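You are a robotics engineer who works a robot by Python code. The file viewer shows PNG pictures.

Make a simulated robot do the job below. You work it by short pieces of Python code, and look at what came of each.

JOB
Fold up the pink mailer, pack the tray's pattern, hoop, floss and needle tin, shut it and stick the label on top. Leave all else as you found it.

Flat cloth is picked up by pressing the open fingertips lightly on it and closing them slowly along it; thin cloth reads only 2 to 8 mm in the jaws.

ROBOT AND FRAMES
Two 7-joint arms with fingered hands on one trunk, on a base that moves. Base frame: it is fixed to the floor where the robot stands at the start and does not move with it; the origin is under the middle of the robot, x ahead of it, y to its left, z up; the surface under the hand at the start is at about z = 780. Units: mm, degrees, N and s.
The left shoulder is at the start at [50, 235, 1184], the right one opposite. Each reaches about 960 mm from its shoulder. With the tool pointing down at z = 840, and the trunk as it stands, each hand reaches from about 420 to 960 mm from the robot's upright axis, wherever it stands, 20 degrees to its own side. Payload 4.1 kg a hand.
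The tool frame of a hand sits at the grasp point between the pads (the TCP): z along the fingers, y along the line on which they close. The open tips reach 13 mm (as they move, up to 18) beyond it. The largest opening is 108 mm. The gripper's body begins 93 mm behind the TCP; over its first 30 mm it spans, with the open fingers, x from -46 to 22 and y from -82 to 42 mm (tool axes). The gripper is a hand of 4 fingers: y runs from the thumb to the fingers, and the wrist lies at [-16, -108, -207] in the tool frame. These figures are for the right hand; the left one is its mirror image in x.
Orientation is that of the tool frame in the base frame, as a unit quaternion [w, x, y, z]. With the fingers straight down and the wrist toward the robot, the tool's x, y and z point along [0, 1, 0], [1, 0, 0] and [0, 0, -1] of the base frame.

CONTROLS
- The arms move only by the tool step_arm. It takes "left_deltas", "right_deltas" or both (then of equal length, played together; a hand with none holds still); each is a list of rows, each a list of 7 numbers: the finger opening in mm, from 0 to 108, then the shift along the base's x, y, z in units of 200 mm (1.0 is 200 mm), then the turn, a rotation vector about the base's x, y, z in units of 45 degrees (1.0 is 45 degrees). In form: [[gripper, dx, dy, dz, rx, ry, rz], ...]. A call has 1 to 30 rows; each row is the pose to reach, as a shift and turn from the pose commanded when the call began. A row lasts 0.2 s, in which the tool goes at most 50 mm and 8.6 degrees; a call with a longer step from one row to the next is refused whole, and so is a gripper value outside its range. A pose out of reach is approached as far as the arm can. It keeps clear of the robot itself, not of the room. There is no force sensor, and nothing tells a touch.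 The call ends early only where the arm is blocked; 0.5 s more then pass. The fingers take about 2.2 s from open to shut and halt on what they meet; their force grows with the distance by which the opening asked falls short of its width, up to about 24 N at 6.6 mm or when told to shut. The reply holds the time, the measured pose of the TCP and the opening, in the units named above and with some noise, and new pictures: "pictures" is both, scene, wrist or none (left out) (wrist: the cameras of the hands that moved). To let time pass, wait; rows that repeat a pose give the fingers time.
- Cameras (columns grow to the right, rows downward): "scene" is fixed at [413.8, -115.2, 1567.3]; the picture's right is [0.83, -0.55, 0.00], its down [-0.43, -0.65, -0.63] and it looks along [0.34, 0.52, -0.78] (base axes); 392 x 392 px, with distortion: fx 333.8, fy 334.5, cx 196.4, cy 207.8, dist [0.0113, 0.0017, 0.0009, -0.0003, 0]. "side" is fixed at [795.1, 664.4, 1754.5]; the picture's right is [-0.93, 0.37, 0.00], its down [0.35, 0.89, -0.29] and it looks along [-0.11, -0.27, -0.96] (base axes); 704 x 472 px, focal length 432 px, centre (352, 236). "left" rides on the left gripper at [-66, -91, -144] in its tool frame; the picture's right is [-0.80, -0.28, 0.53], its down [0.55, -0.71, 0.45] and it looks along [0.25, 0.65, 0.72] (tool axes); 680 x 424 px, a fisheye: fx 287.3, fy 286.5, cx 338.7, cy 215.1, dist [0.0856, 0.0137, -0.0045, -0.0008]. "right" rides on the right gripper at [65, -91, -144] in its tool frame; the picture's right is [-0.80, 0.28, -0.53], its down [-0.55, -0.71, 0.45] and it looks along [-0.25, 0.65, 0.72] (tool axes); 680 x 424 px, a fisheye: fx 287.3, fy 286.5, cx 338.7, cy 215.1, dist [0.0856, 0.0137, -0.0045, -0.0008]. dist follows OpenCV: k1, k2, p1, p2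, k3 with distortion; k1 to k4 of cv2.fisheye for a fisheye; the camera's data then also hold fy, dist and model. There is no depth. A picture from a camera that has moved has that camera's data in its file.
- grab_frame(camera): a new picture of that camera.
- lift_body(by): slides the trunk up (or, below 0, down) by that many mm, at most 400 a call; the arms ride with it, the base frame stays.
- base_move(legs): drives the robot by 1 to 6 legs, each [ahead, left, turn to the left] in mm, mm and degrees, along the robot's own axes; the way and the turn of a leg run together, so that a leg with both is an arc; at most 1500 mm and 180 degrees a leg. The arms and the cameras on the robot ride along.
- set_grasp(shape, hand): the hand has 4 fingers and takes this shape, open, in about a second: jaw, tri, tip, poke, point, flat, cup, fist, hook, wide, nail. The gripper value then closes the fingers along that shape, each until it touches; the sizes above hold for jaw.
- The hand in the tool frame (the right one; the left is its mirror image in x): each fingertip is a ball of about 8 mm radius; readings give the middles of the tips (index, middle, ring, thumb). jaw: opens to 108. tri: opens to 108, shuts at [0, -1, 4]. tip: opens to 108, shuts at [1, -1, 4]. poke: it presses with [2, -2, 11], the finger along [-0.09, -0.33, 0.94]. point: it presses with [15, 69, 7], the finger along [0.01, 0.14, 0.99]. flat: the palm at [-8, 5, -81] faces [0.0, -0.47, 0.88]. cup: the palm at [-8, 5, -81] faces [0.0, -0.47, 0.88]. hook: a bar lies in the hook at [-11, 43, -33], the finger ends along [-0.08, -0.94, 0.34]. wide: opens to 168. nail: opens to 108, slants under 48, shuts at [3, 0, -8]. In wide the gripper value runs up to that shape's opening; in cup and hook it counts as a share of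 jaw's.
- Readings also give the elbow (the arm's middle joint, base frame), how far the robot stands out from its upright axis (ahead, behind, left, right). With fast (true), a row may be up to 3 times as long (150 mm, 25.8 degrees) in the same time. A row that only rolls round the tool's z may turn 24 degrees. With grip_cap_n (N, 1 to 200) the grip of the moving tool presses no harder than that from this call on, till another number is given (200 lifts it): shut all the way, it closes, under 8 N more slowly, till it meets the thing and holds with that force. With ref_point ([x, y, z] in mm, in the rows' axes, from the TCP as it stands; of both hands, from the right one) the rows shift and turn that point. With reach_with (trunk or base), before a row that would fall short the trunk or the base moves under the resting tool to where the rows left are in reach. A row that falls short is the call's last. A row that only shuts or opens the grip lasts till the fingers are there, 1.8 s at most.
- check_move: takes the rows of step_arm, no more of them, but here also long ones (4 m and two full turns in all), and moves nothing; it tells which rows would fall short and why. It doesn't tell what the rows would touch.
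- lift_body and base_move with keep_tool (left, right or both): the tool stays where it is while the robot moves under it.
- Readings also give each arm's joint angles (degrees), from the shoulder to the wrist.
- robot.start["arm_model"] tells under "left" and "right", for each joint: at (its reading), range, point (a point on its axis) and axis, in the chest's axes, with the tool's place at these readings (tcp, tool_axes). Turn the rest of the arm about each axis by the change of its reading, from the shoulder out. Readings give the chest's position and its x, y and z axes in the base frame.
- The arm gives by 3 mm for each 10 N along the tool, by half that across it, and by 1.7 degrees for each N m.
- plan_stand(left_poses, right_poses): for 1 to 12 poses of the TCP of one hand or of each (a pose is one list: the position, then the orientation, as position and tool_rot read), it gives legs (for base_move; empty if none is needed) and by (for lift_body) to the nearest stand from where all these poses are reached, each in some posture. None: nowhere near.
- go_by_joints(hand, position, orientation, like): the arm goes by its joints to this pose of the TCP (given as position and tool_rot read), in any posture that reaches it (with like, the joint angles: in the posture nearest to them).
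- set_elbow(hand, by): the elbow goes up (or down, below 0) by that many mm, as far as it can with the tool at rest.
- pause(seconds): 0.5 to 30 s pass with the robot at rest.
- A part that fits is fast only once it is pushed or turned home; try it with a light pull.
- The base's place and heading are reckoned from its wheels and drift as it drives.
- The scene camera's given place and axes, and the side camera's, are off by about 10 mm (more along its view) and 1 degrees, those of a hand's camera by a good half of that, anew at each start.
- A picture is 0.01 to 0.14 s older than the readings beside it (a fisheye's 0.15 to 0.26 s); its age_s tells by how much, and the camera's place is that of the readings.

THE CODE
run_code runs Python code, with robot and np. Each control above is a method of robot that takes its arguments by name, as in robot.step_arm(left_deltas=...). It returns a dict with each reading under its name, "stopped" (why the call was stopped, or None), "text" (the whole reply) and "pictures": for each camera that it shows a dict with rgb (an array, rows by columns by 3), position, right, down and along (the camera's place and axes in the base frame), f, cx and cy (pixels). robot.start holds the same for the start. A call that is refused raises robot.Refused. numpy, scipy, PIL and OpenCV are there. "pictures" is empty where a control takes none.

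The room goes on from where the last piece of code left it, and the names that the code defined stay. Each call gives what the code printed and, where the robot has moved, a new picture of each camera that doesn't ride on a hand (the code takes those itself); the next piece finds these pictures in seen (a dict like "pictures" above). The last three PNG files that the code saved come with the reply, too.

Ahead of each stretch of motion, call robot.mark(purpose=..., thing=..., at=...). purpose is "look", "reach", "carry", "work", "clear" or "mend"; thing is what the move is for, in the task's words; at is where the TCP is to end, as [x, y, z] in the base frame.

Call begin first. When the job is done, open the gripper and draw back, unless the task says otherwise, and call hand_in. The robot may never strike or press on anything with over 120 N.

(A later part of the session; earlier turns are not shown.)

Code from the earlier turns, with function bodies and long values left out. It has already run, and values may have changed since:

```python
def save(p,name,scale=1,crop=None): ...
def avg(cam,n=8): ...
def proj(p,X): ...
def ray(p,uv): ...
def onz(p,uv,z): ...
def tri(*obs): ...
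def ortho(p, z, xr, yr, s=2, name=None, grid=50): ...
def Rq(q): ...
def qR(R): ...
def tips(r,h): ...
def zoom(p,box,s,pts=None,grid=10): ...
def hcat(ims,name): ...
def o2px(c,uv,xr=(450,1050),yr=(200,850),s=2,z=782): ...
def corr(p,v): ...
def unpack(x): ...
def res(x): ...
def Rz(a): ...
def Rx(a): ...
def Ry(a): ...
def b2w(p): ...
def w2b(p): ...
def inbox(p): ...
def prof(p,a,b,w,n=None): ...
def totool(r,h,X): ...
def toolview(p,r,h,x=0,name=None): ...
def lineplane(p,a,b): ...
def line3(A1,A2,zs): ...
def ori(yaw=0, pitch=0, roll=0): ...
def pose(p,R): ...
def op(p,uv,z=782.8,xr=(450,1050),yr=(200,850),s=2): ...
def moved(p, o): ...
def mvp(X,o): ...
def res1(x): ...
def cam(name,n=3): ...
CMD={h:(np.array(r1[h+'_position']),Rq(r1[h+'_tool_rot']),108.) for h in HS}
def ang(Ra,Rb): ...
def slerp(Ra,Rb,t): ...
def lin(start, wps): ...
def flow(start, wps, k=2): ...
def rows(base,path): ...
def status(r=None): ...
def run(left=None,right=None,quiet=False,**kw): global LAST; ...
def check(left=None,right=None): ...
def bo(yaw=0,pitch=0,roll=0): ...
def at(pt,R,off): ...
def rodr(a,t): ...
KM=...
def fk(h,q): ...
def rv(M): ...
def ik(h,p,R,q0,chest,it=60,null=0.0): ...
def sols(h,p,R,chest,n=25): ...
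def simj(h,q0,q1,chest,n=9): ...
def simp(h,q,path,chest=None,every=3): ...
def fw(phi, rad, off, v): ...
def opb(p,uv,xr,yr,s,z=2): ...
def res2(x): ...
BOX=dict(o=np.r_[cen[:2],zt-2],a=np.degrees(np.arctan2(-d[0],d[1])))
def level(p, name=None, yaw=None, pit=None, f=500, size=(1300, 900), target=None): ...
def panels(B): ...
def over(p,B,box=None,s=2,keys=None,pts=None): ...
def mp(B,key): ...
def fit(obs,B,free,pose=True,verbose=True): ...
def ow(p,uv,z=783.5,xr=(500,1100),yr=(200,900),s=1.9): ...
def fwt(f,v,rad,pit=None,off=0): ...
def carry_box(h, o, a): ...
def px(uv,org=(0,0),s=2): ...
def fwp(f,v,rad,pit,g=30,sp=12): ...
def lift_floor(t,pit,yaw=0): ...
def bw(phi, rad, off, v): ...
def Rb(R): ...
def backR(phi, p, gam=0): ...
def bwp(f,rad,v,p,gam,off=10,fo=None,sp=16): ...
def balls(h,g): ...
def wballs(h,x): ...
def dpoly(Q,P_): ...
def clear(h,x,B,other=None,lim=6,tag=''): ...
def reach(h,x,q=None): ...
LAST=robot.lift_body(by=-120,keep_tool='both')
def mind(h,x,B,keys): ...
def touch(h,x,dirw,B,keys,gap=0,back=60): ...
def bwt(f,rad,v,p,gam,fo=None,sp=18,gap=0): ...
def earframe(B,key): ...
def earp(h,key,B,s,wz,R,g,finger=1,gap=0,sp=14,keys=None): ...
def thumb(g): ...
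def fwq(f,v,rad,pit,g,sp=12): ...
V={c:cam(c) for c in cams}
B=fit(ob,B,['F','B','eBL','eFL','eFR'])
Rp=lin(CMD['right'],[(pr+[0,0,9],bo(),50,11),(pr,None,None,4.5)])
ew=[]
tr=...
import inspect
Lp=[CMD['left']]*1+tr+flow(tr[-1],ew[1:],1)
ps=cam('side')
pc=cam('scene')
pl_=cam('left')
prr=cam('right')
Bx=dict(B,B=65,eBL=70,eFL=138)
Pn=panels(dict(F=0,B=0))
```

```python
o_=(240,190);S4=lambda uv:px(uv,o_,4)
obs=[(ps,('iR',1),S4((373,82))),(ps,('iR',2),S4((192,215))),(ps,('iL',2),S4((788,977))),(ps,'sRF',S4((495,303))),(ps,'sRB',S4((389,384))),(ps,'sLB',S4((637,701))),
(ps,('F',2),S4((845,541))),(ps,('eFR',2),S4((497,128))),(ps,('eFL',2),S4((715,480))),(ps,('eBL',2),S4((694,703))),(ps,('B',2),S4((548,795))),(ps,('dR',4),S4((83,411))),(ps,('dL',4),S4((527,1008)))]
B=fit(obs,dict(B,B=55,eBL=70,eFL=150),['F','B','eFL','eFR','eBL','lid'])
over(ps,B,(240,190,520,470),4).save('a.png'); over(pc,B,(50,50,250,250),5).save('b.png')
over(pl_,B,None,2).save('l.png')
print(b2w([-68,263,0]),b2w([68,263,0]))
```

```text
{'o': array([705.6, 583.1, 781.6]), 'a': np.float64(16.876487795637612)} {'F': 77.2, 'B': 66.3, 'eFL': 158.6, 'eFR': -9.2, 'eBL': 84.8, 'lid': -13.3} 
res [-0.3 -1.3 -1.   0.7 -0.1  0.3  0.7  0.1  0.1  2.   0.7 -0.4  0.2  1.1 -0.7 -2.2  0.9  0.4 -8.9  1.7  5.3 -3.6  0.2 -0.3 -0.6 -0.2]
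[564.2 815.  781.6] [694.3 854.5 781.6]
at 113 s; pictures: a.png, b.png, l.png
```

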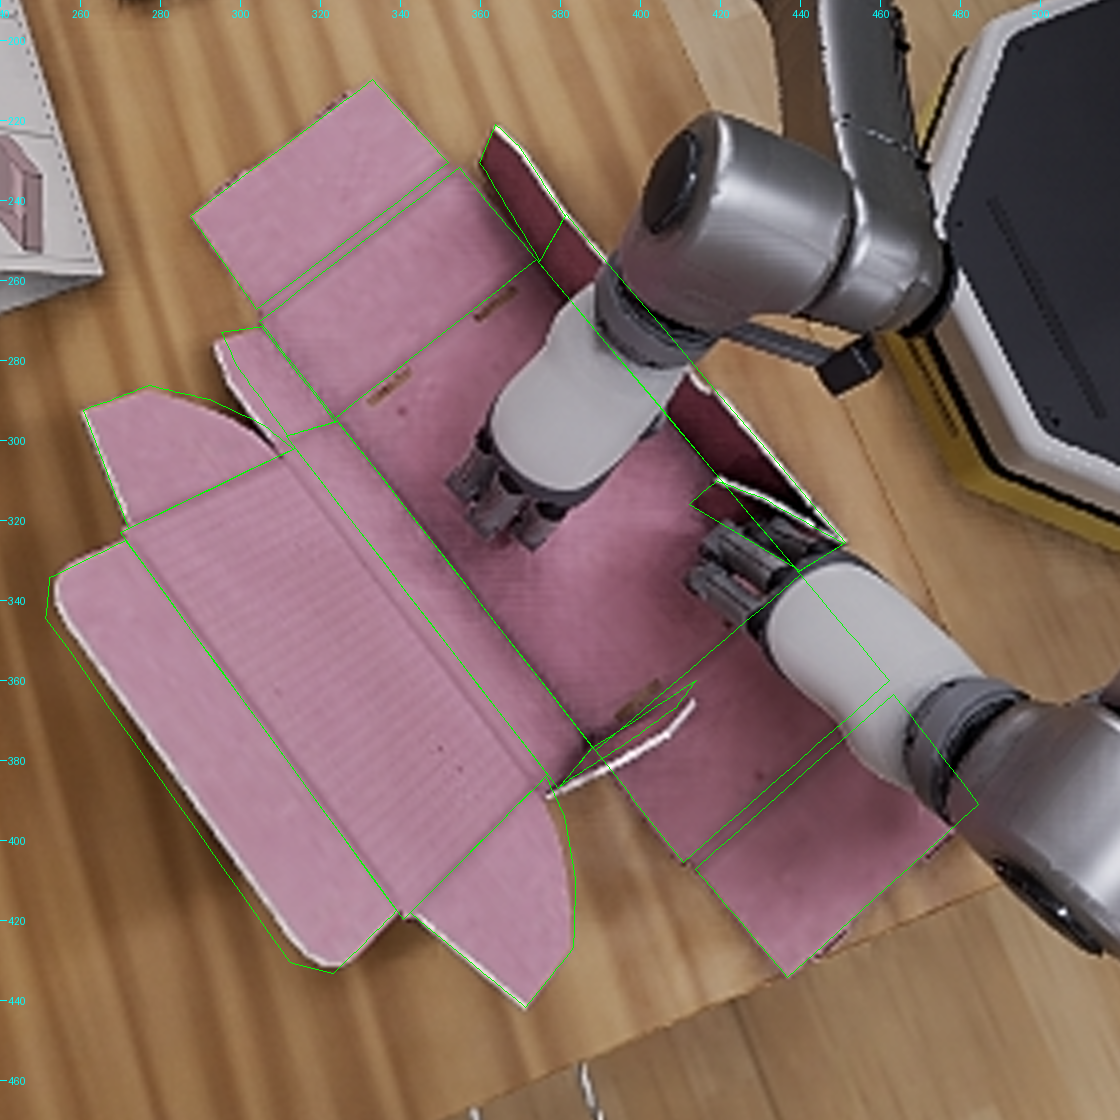

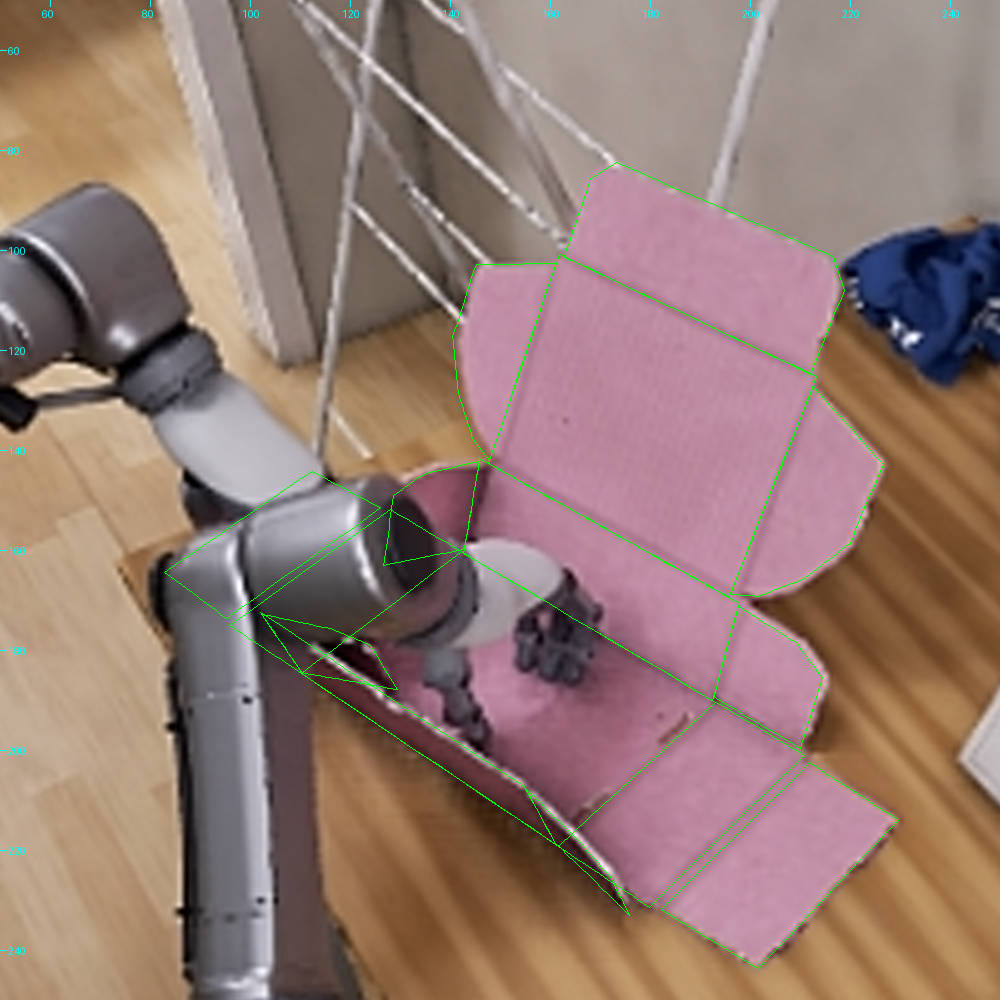

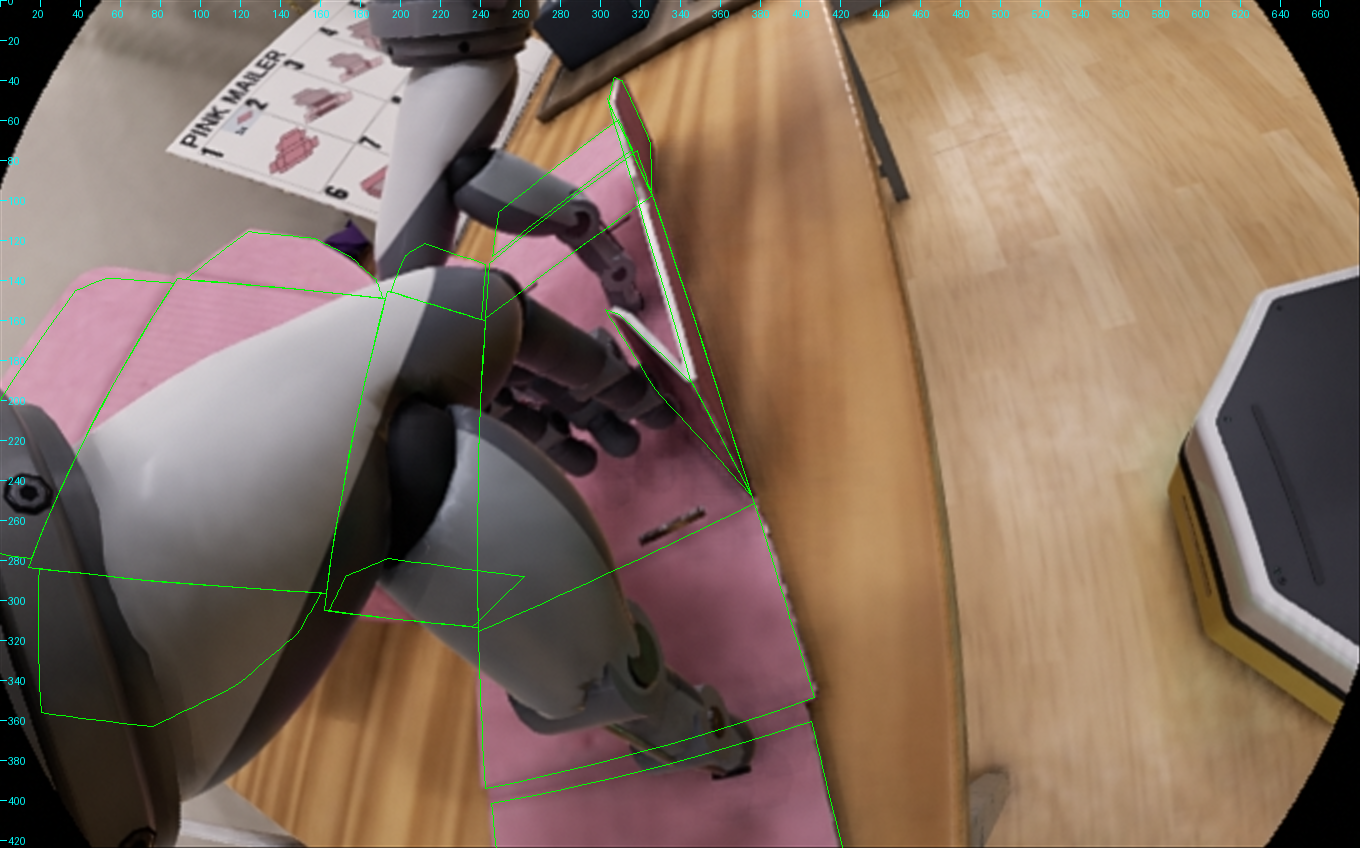

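```python
print(np.round(w2b(CMD['left'][0]),1),np.round(w2b(CMD['right'][0]),1))
print({k:np.round(w2b(v),0) for k,v in zip('imrt',tips(LAST,'left'))})
print(np.round(KM['left']['rng']).tolist(), np.round(KM['right']['rng']).tolist())
def tipo(h,g,f):
    o,nm=balls(h,g);return o[nm.index(f+'tip')][:3]
def fpose(h,f,pt,R,g,sp=20):   # pose with fingertip f at box point pt
    return (b2w(pt)-R@tipo(h,g,f),R,g,sp)
BOXs=dict(o=BOX['o'].copy(),a=BOX['a'])
BOX['o']=b2w([-56,0,0])
print(BOX,b2w([-68,263,0]))
for yaw in(-90,-75,-60):
  for pit in(50,60):
    x=fpose('left','r',[-55,250,-10],bo(yaw,pit),108)
    print(yaw,pit,np.round(x[0]),reach('left',x),[np.round(x[0]+x[1]@tipo('left',108,f)).tolist() for f in 'imrt'])
    clear('left',x,dict(B,F=86,eFL=80))
BOX.update(BOXs)
```

```text
[-55.3 137.6  36. ] [-11.6 -12.4   7.7]
{'i': array([-59.,  78.,  30.]), 'm': array([-40.,  81.,  31.]), 'r': array([-22.,  84.,  35.]), 't': array([-55., 195.,  32.])}
[[-66.0, 170.0], [-23.0, 147.0], [-147.0, 147.0], [2.0, 144.0], [-164.0, 164.0], [-115.0, 115.0], [-172.0, 172.0]] [[-66.0, 170.0], [-23.0, 147.0], [-147.0, 147.0], [2.0, 144.0], [-164.0, 164.0], [-115.0, 115.0], [-172.0, 172.0]]
{'o': array([652. , 566.8, 781.6]), 'a': np.float64(16.876487795637612)} [510.6 798.8 781.6]
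-90 50 [488. 820. 724.] d=527 e=0.000 q=[-1, 35, 12, 107, 118, -75, -68] [[492.0, 777.0, 768.0], [510.0, 782.0, 769.0], [527.0, 790.0, 772.0], [484.0, 858.0, 676.0]]
 iL:r2 -7; TABLE:rtip 3
-90 60 [491. 812. 718.] d=552 e=0.000 q=[0, 27, 17, 101, 122, -81, -73] [[492.0, 777.0, 769.0], [511.0, 782.0, 770.0], [527.0, 790.0, 772.0], [489.0, 841.0, 664.0]]
 iL:r2 -5; TABLE:rtip 3
-75 50 [482. 809. 724.] d=468 e=0.000 q=[15, 81, -64, 117, 40, 35, 10] [[497.0, 769.0, 768.0], [513.0, 778.0, 769.0], [527.0, 790.0, 772.0], [468.0, 845.0, 676.0]]
 iL:r2 -7; TABLE:rtip 3
-75 60 [487. 802. 718.] d=497 e=0.000 q=[12, 74, -63, 111, 37, 45, 11] [[497.0, 768.0, 769.0], [513.0, 778.0, 770.0], [527.0, 790.0, 772.0], [477.0, 830.0, 664.0]]
 iL:r2 -6; TABLE:rtip 3
-60 50 [479. 797. 724.] d=421 e=0.000 q=[-14, 60, -28, 124, 25, 10, 15] [[503.0, 761.0, 768.0], [517.0, 775.0, 769.0], [527.0, 790.0, 772.0], [456.0, 828.0, 676.0]]
 iL:r2 -8; TABLE:rtip 3
-60 60 [485. 791. 718.] d=453 e=0.000 q=[-11, 59, -35, 120, 36, 24, 3] [[504.0, 761.0, 769.0], [517.0, 775.0, 770.0], [527.0, 790.0, 772.0], [469.0, 816.0, 664.0]]
 iL:r2 -7; TABLE:rtip 3
at 113 s; pictures: none, as the robot has not moved
```

```python
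R_=CMD['left'][1]
pre=fpose('left','r',[-111,288,8],bo(-90,55),108,40)
Lp=flow(CMD['left'],[(b2w([-39,154,44]),R_,100,16),(b2w([-37,183,56]),bo(-88,4),100,18),(b2w([-48,225,62]),bo(-90,14),104,30),(b2w([-85,290,30]),bo(-90,35),108,36),pre],1)
Rr=bo(0,0)
c=CMD['right']
Rp=[c]*4+lin(c,[(b2w([-13,-14,18.9]),c[1],60,14)])
Rp+=lin(Rp[-1],[(b2w([-10,-16,18.9]),Rr,95,3)])
n0=len(Rp)
Rp+=lin(Rp[-1],[(b2w([-18,-17,18.9]),Rr,95,8),(b2w([-60,-22,18.9]),Rr,95,14),(b2w([-67,-23,18.9]),Rr,95,8),(b2w([-62,-23,14]),Rr,95,8),(b2w([-62,-23,7.7]),Rr,95,4)])
print(len(Lp),n0,len(Rp))
Bx=dict(B,F=83,eFL=80,eBL=78)
for i,x in enumerate(Lp): clear('left',x,Bx,Rp[min(i,len(Rp)-1)],tag=str(i)+str(np.round(w2b(x[0]))))
simp('left',LAST['left_joint angles'],Lp)
check(Lp,Rp)
w=pre[0]+pre[1]@np.array([16,-108,-207]);print(w,proj(pc,w),proj(ps,w))
```

```text
12 7 17
0[-47. 146.  40.] 
1[-41. 156.  44.] eFL:i1 3
2[-38. 168.  50.] eFL:i1 -7
3[-39. 185.  55.] eFL:m2 -8
4[-42. 204.  59.] 
5[-50. 225.  59.] 
6[-60. 247.  51.] 
7[-73. 268.  41.] 
8[-86. 287.  27.] 
9[-103.  301.    6.] 
10[-121.  312.  -19.] 
11[-139.  324.  -43.] 
0 [57, 60, -52, 114, 85, -59, -6] e0.000 mg 30 elbow [ 350.3 1059.8 1000.6]
3 [54, 66, -47, 113, 96, -58, -19] e0.000 mg 31 elbow [ 323.  1085.1 1010.8]
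6 [33, 72, -29, 114, 116, -51, -42] e0.000 mg 30 elbow [ 235.2 1130.6  981.4]
9 [5, 57, 1, 109, 127, -61, -65] e0.000 mg 35 elbow [ 133.2 1107.5  852.7]
11 [-3, 40, 13, 102, 129, -76, -75] e0.000 mg 35 elbow [  86.3 1039.1  766.6]
17 rows: every row is in reach
left fingertips at the last pose, as now bent (base frame): [[480.0, 814.0, 785.0], [498.0, 820.0, 784.0], [514.0, 828.0, 786.0], [476.0, 884.0, 691.0]]
right fingertips at the last pose, as now bent (base frame): [[681.0, 560.0, 786.0], [686.0, 543.0, 786.0], [692.0, 526.0, 790.0], [621.0, 530.0, 787.0]]
[ 426.8 1078.6  769.1] [ 22.8 142.1] [602.6 492.2]
at 113 s; pictures: scene, side
```

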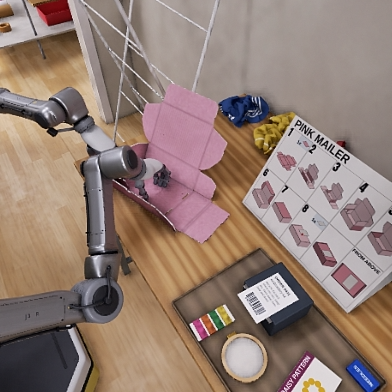

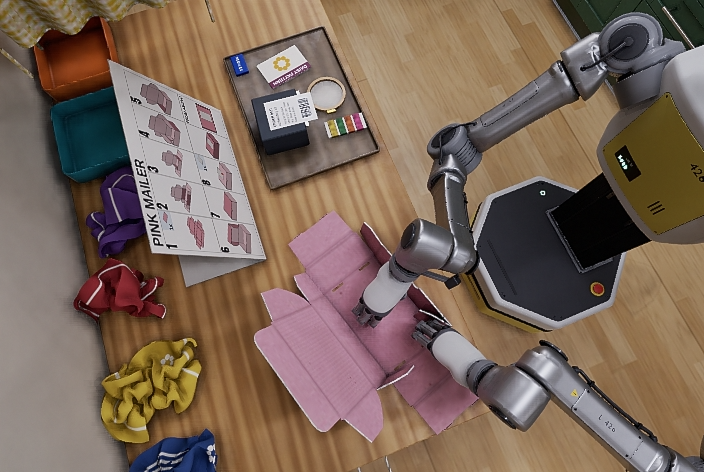

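```python
robot.mark(purpose='reach',thing='pink mailer: left side wall (drawn over the table edge to get under it)',at=[float(v) for v in Lp[-1][0]])
r=run(Lp,[CMD['right']]+Rp)
BOX['o']=b2w([-56,-5,0]);B.update(F=84,eFL=80,eBL=78)
ps=cam('side'); pc=cam('scene'); pl_=cam('left'); prr=cam('right')
over(ps,B,(260,190,540,470),4).save('a.png'); over(pl_,B,None,2).save('l.png'); over(prr,B,None,2).save('r.png')
```

```text
left pos [478.1 853.2 738. ] box [-139.3  324.5  -43.6] err [-0.6  0.8 -0.8] rot [-0.2  0.  -0.1] gap 107.5 q [-3, 54, 1, 101, 145, -65, -86]
right pos [653.8 543.4 794.4] box [-61.1 -22.9  12.8] err [0.8 0.3 5.1] rot [ 0.  -0.7  0.1] gap 94.8 q [46, 15, -39, 107, 20, -97, 42]
at 117 s; pictures: scene, side, a.png, l.png, r.png
```

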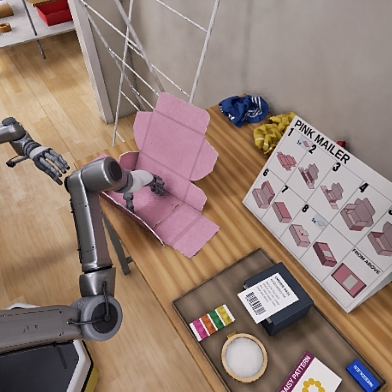

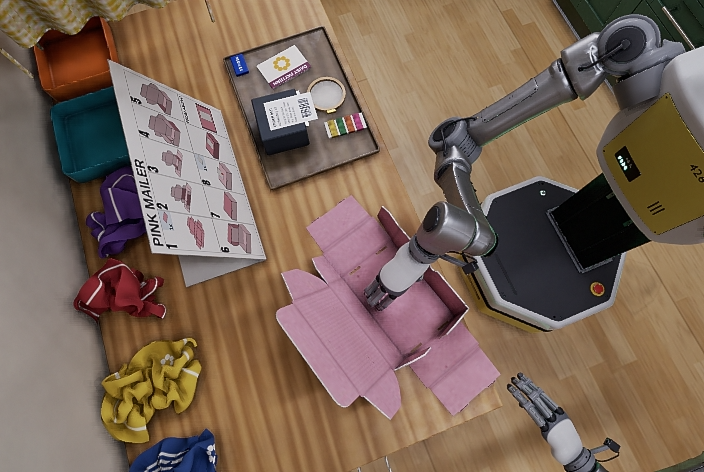

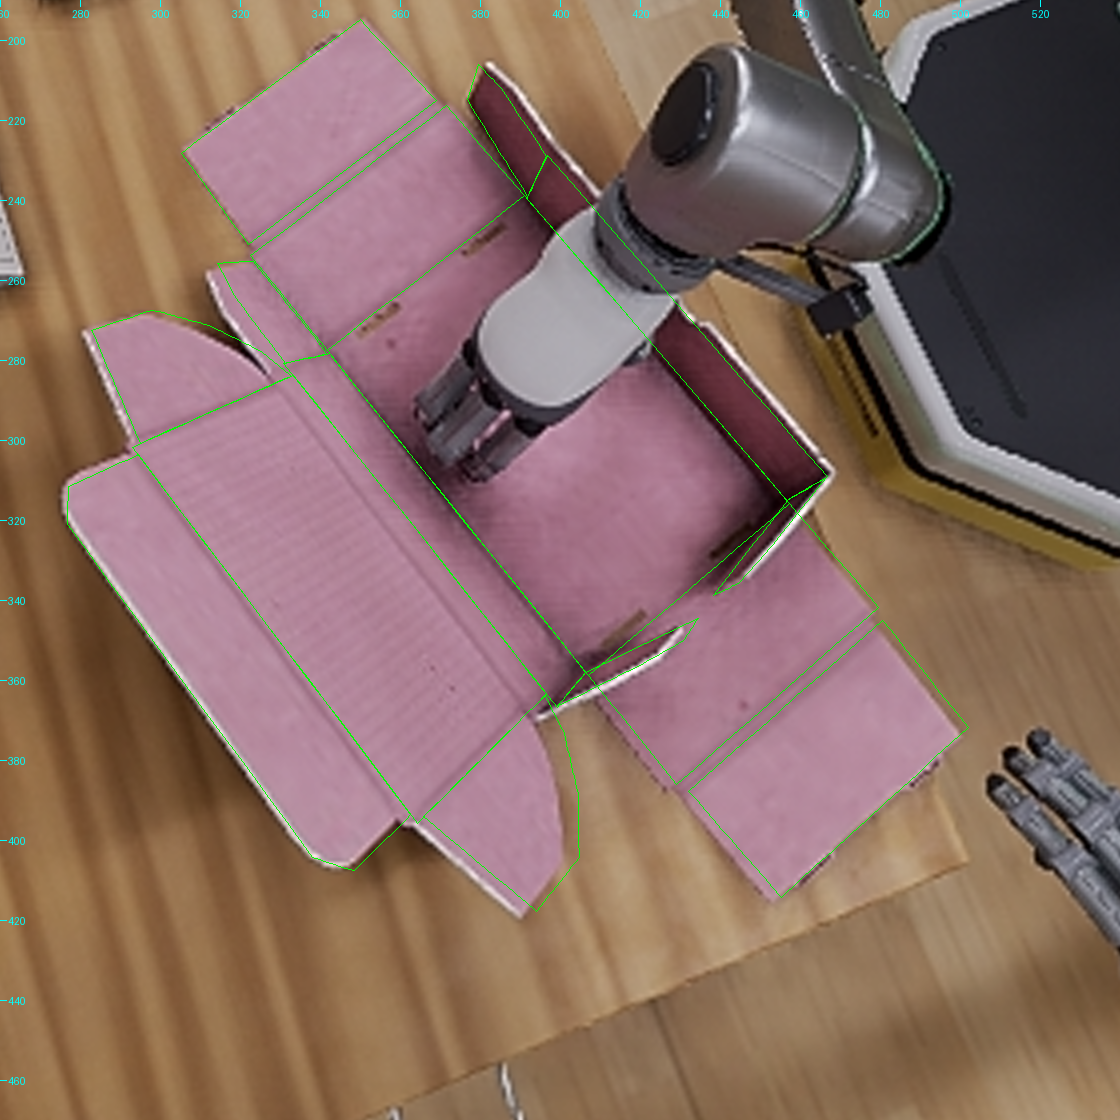

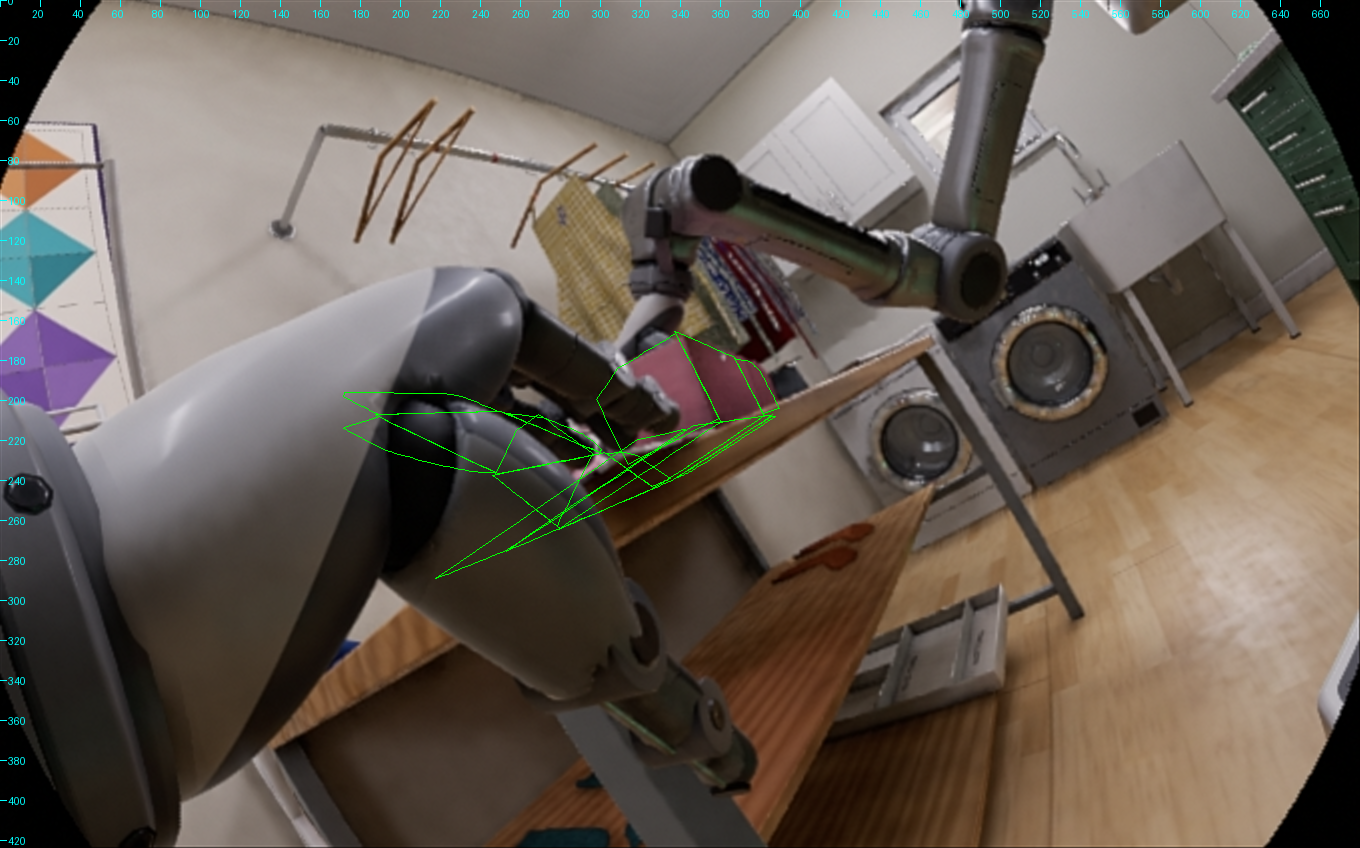

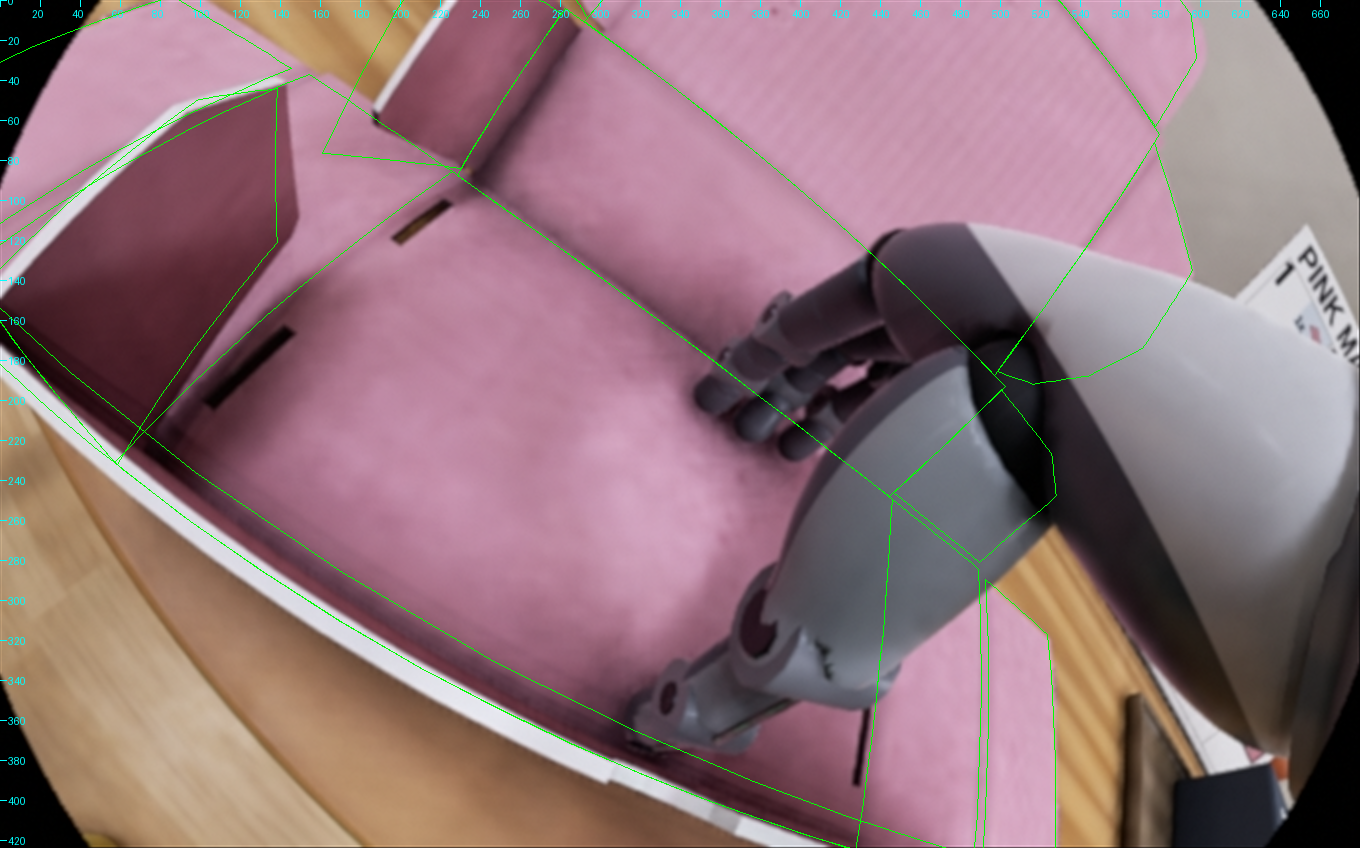

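```python
o_=(260,190);S4=lambda uv:px(uv,o_,4)
obs=[(ps,k,S4(uv)) for k,uv in [(('iR',1),(364,17)),(('iR',2),(184,150)),(('iL',1),(968,730)),(('iL',2),(775,901)),('sRF',(483,240)),('sRB',(378,320)),('sLB',(624,630)),('sLF',(732,541)),(('F',2),(832,471)),(('eBL',2),(682,629)),(('B',2),(537,718)),(('dR',4),(85,332)),(('dL',4),(522,917))]]
obs+=[(prr,k,px(uv)) for k,uv in [('sLF',(250,368)),('sLB',(422,222)),(('eFL',1),(297,228)),(('eBL',1),(377,122))]]
B=fit(obs,B,['F','B','eFL','eBL','lid'])
print(b2w([-68,263,0]))
im=ortho(inbox(ps),2,(-130,110),(60,330),4,'a.png',20)
level(prr,'r.png',f=700,target=b2w([0,112,30]))
# table edge near the corner
ortho(ps,781.5,(480,620),(680,880),5,'b.png',20);
```

```text
{'o': array([655.2, 561.8, 781.6]), 'a': np.float64(16.307184782571973)} {'F': 78.1, 'B': 59.3, 'eFL': 83.2, 'eFR': -9.2, 'eBL': 86.4, 'lid': -3.6} 
res [ -1.6   0.9  -1.6   0.2  -3.2   1.6  -0.9  -0.5   0.7  -1.2   0.2  -0.3   0.7  -1.2   0.7  -1.8   0.8   0.5 -14.9   3.9   0.7  -0.3  -0.6  -0.5  -0.2  -0.3
  -3.   -0.6  -2.1  -1.5  -0.2   0.4  -1.    6.3]
[516.1 795.1 781.6]
at 117 s; pictures: a.png, r.png, b.png
```

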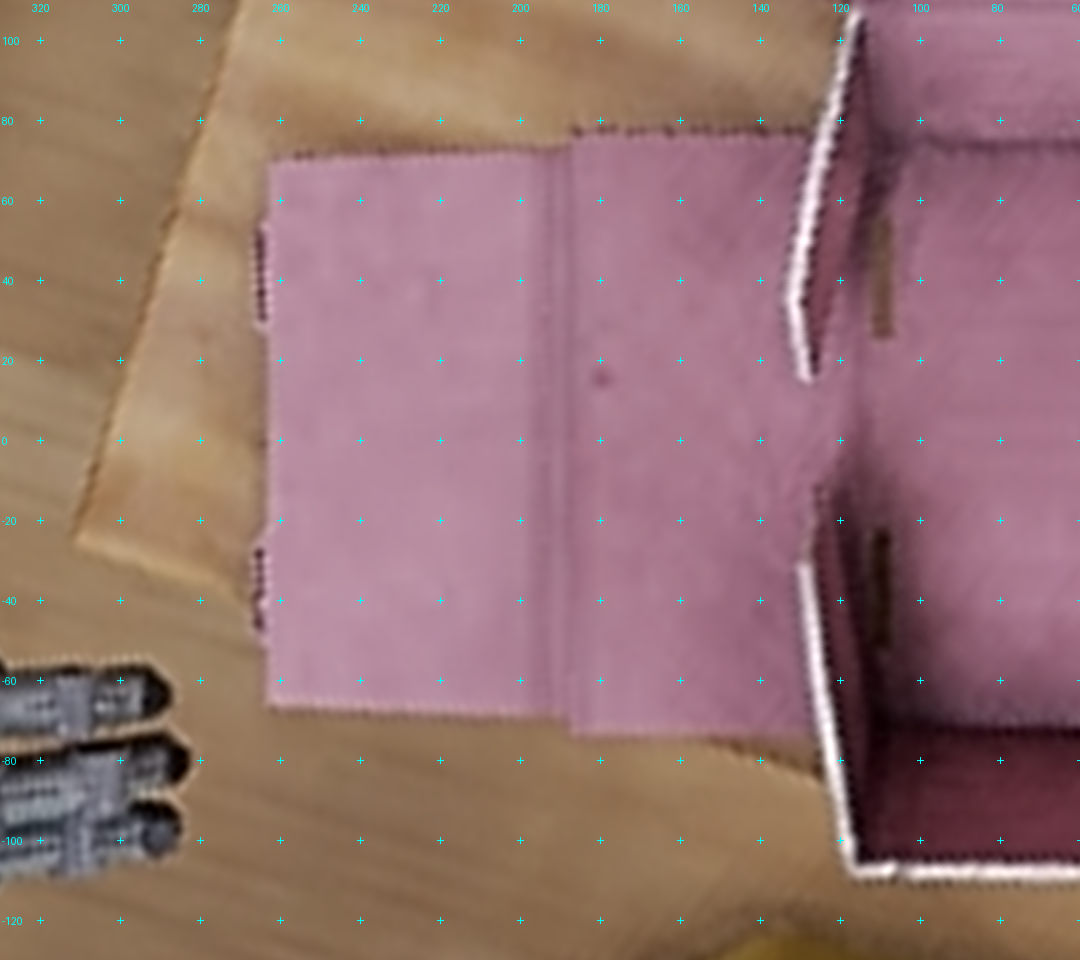

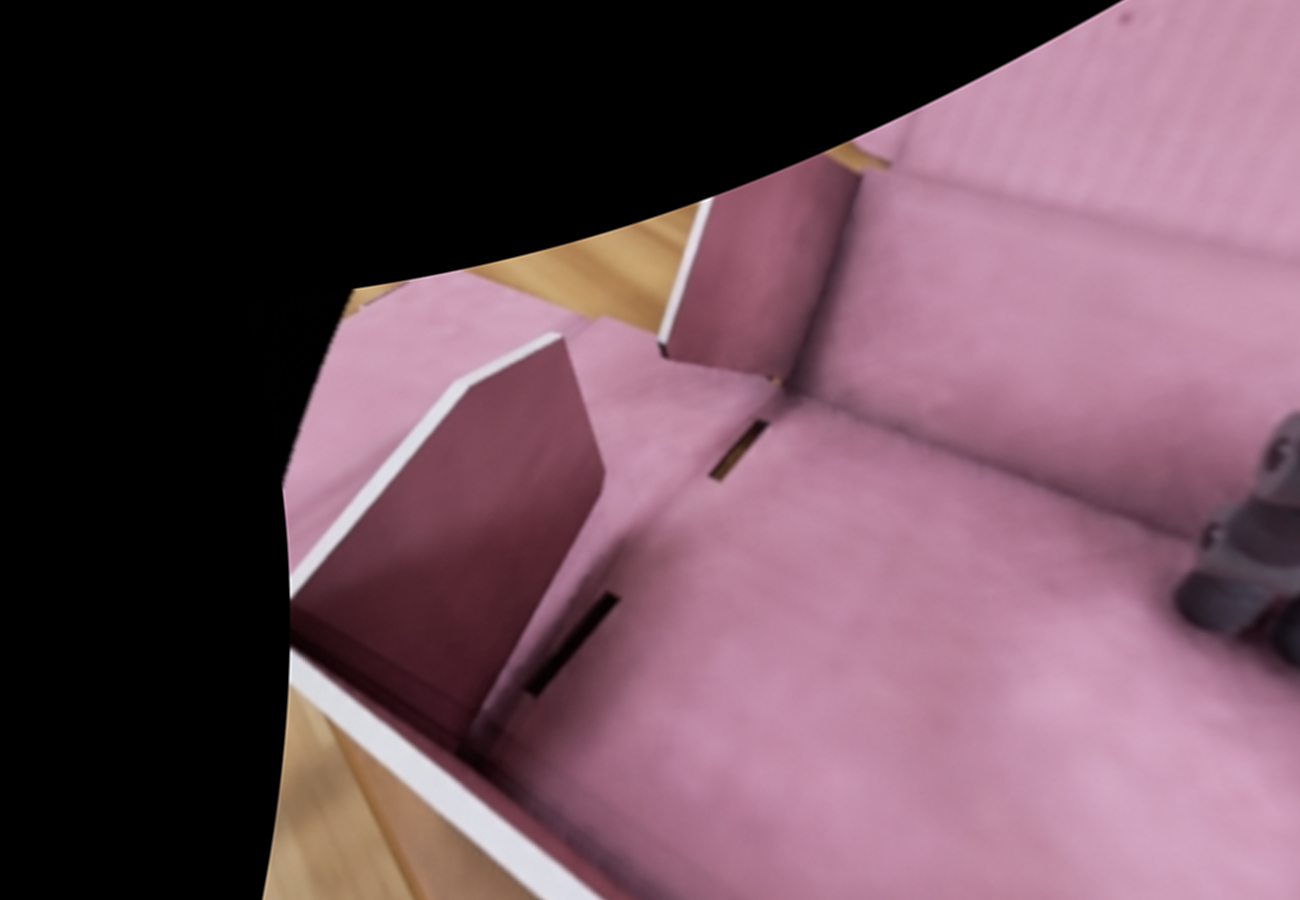

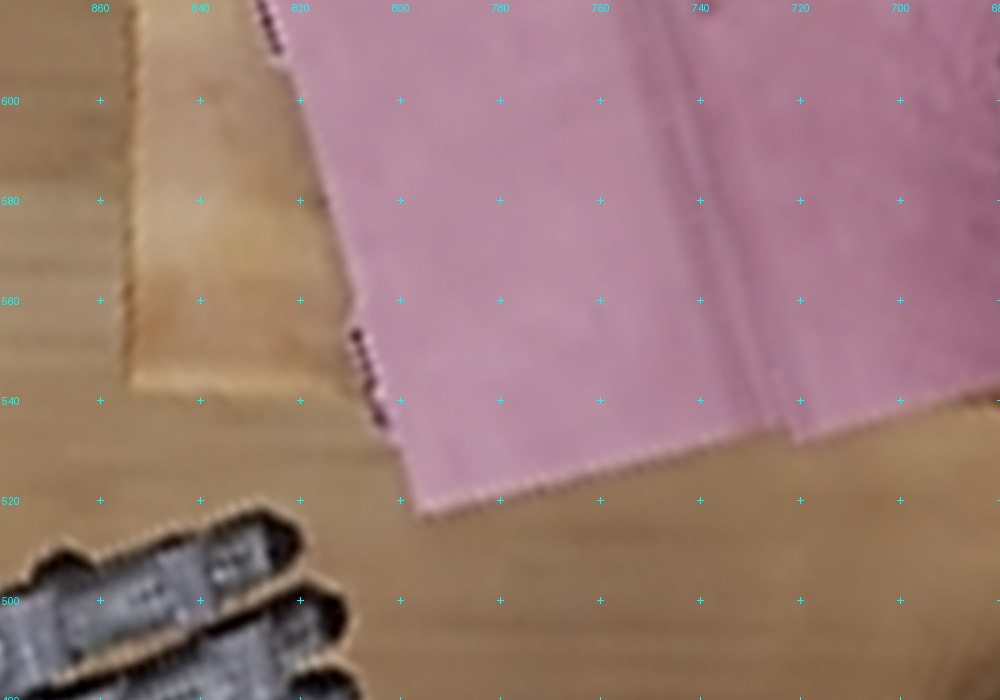

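```python
B.update(F=82,B=60,eFL=80,eBL=78,lid=-4)
def tf(h,th,fi,u,sp=14):
    # side-wall pose from thumb-tip and middle-tip points (|v|,w); u = TCP u
    s=1 if h=='left' else -1
    d=np.array(fi,float)-th;p=np.degrees(np.arctan2(d[1],-d[0]));L=np.linalg.norm(d)
    g=np.interp(L,[17,75,123],[0,60,108]);R=bo(-90*s,p)
    x=b2w([u,s*th[0],th[1]])-R@(tipo(h,g,'t')*[0,1,1])
    return (x,R,g,sp)
W1=[fpose('left','r',[-59.5,272,-9],bo(-90,55),108,20),fpose('left','r',[-58.5,253,-10],bo(-90,55),108,12),fpose('left','r',[-57.5,247,12],bo(-90,55),108,14),
    fpose('left','r',[-48,232,43],bo(-90,53),98,22),fpose('left','r',[-34,210,73],bo(-90,48),80,24),fpose('left','r',[-12,178,96],bo(-90,45),62,24),fpose('left','r',[12,140,104],bo(-90,45),54,22),
    tf('left',(147,52),(100,101),-6,18),tf('left',(126,48),(77,94),-6,12)]
Lp=lin(CMD['left'],W1[:3]);Lp+=flow(Lp[-1],W1[3:],1)
for i,x in enumerate(Lp):
    clear('left',x,{k:v for k,v in B.items()},CMD['right'],tag='%d g%.0f '%(i,x[2])+str([np.round(w2b(x[0]+x[1]@tipo('left',x[2],f))).tolist() for f in 'mt']))
simp('left',LAST['left_joint angles'],Lp)
check(Lp)
```

```text
0 g108 [[-77.0, 279.0, -3.0], [-81.0, 351.0, -102.0]] 
1 g108 [[-77.0, 269.0, -11.0], [-80.0, 341.0, -111.0]] iL:rtip 4
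2 g108 [[-77.0, 259.0, -12.0], [-80.0, 331.0, -111.0]] iL:r2 -1; TABLE:rtip 5
3 g108 [[-76.0, 250.0, -12.0], [-80.0, 322.0, -112.0]] iL:r2 -6; TABLE:rtip 2
4 g108 [[-76.0, 247.0, -1.0], [-79.0, 319.0, -101.0]] iL:rtip -9; TABLE:rtip 1
5 g108 [[-76.0, 244.0, 10.0], [-79.0, 316.0, -90.0]] iL:rtip 2
6 g103 [[-71.0, 236.0, 25.0], [-74.0, 307.0, -69.0]] 
7 g98 [[-66.0, 229.0, 39.0], [-70.0, 298.0, -50.0]] 
8 g92 [[-61.0, 222.0, 50.0], [-65.0, 290.0, -32.0]] 
9 g86 [[-57.0, 214.0, 60.0], [-61.0, 281.0, -16.0]] 
10 g80 [[-51.0, 206.0, 69.0], [-56.0, 271.0, -0.0]] iL:ttip -1; TABLE:ttip 5
11 g74 [[-45.0, 197.0, 77.0], [-50.0, 258.0, 13.0]] iL:ttip 3; TABLE:ttip 6
12 g68 [[-37.0, 186.0, 85.0], [-43.0, 245.0, 26.0]] 
13 g62 [[-30.0, 175.0, 91.0], [-36.0, 231.0, 37.0]] 
14 g59 [[-22.0, 163.0, 95.0], [-28.0, 216.0, 43.0]] 
15 g57 [[-14.0, 151.0, 98.0], [-20.0, 202.0, 48.0]] 
16 g54 [[-7.0, 138.0, 100.0], [-14.0, 188.0, 51.0]] 
17 g54 [[-3.0, 125.0, 100.0], [-9.0, 174.0, 52.0]] 
18 g53 [[1.0, 112.0, 100.0], [-6.0, 160.0, 52.0]] 
19 g53 [[3.0, 100.0, 100.0], [-3.0, 148.0, 51.0]] 
20 g52 [[4.0, 88.0, 97.0], [-3.0, 137.0, 50.0]] eFL:ttip 5
21 g52 [[4.0, 76.0, 93.0], [-3.0, 126.0, 48.0]] eFL:ttip -1
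0 [-2, 46, 5, 101, 136, -69, -80] e0.000 mg 28 elbow [  89.9 1067.2  790.6]
3 [-1, 35, 11, 103, 123, -75, -73] e0.000 mg 40 elbow [  99.4 1011.1  741.9]
6 [2, 33, 14, 109, 119, -75, -64] e0.000 mg 35 elbow [ 113.9 1001.5  736.7]
9 [6, 35, 12, 115, 113, -72, -54] e0.000 mg 29 elbow [ 146.  1011.   749.2]
12 [13, 37, 8, 117, 108, -69, -45] e0.000 mg 27 elbow [ 188.9 1017.4  767.3]
15 [20, 37, 3, 114, 104, -67, -41] e0.000 mg 30 elbow [ 231.  1007.6  779. ]
18 [24, 34, -2, 112, 100, -64, -40] e0.000 mg 32 elbow [258.9 988.1 780.6]
21 [27, 33, -7, 111, 95, -62, -37] e0.000 mg 33 elbow [279.2 975.5 785.5]
22 rows: every row is in reach
left fingertips at the last pose, as now bent (base frame): [[625.0, 613.0, 890.0], [643.0, 616.0, 894.0], [658.0, 623.0, 897.0], [614.0, 702.0, 812.0]]
at 117 s; pictures: scene, side
```

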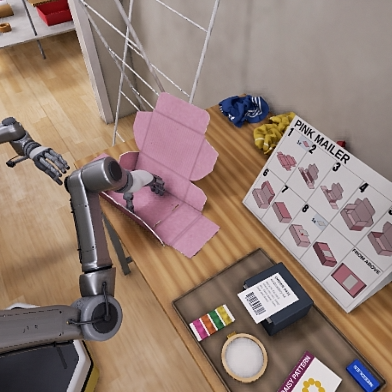

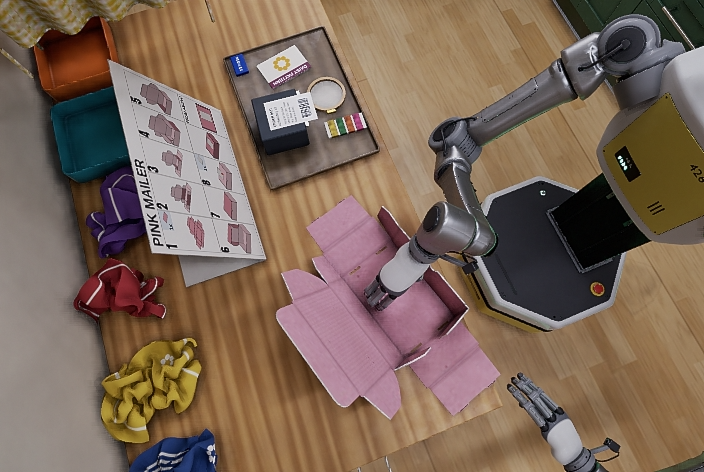

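```python
robot.mark(purpose='work',thing='pink mailer: fold up the left side wall',at=[float(v) for v in Lp[-1][0]])
r=run(Lp)
def look(box=(260,190,540,470)):
    global ps,pc,pl_,prr
    ps=cam('side'); pc=cam('scene'); pl_=cam('left'); prr=cam('right')
look()
B.update(oL=88,iL=72,eFL=90,eBL=90)
over(ps,B,(260,190,540,470),4).save('a.png'); over(pl_,B,None,2,keys=['oL','iL','F','floor']).save('l.png'); save(prr,'r.png',2)
```

```text
left pos [619.  659.2 855.1] box [ -7.4 103.6  73.5] err [-1.5  0.  -0. ] rot [-0.4 -0.2 -0.1] gap 54.1 q [37, 57, -32, 112, 118, -35, -47]
right pos [653.4 543.5 794. ] box [ -6.9 -17.1  12.4] err [0.4 0.4 4.7] rot [-0.1 -0.3  0.1] gap 94.4 q [46, 14, -38, 106, 21, -97, 42]
at 122 s; pictures: scene, side, a.png, l.png, r.png
```

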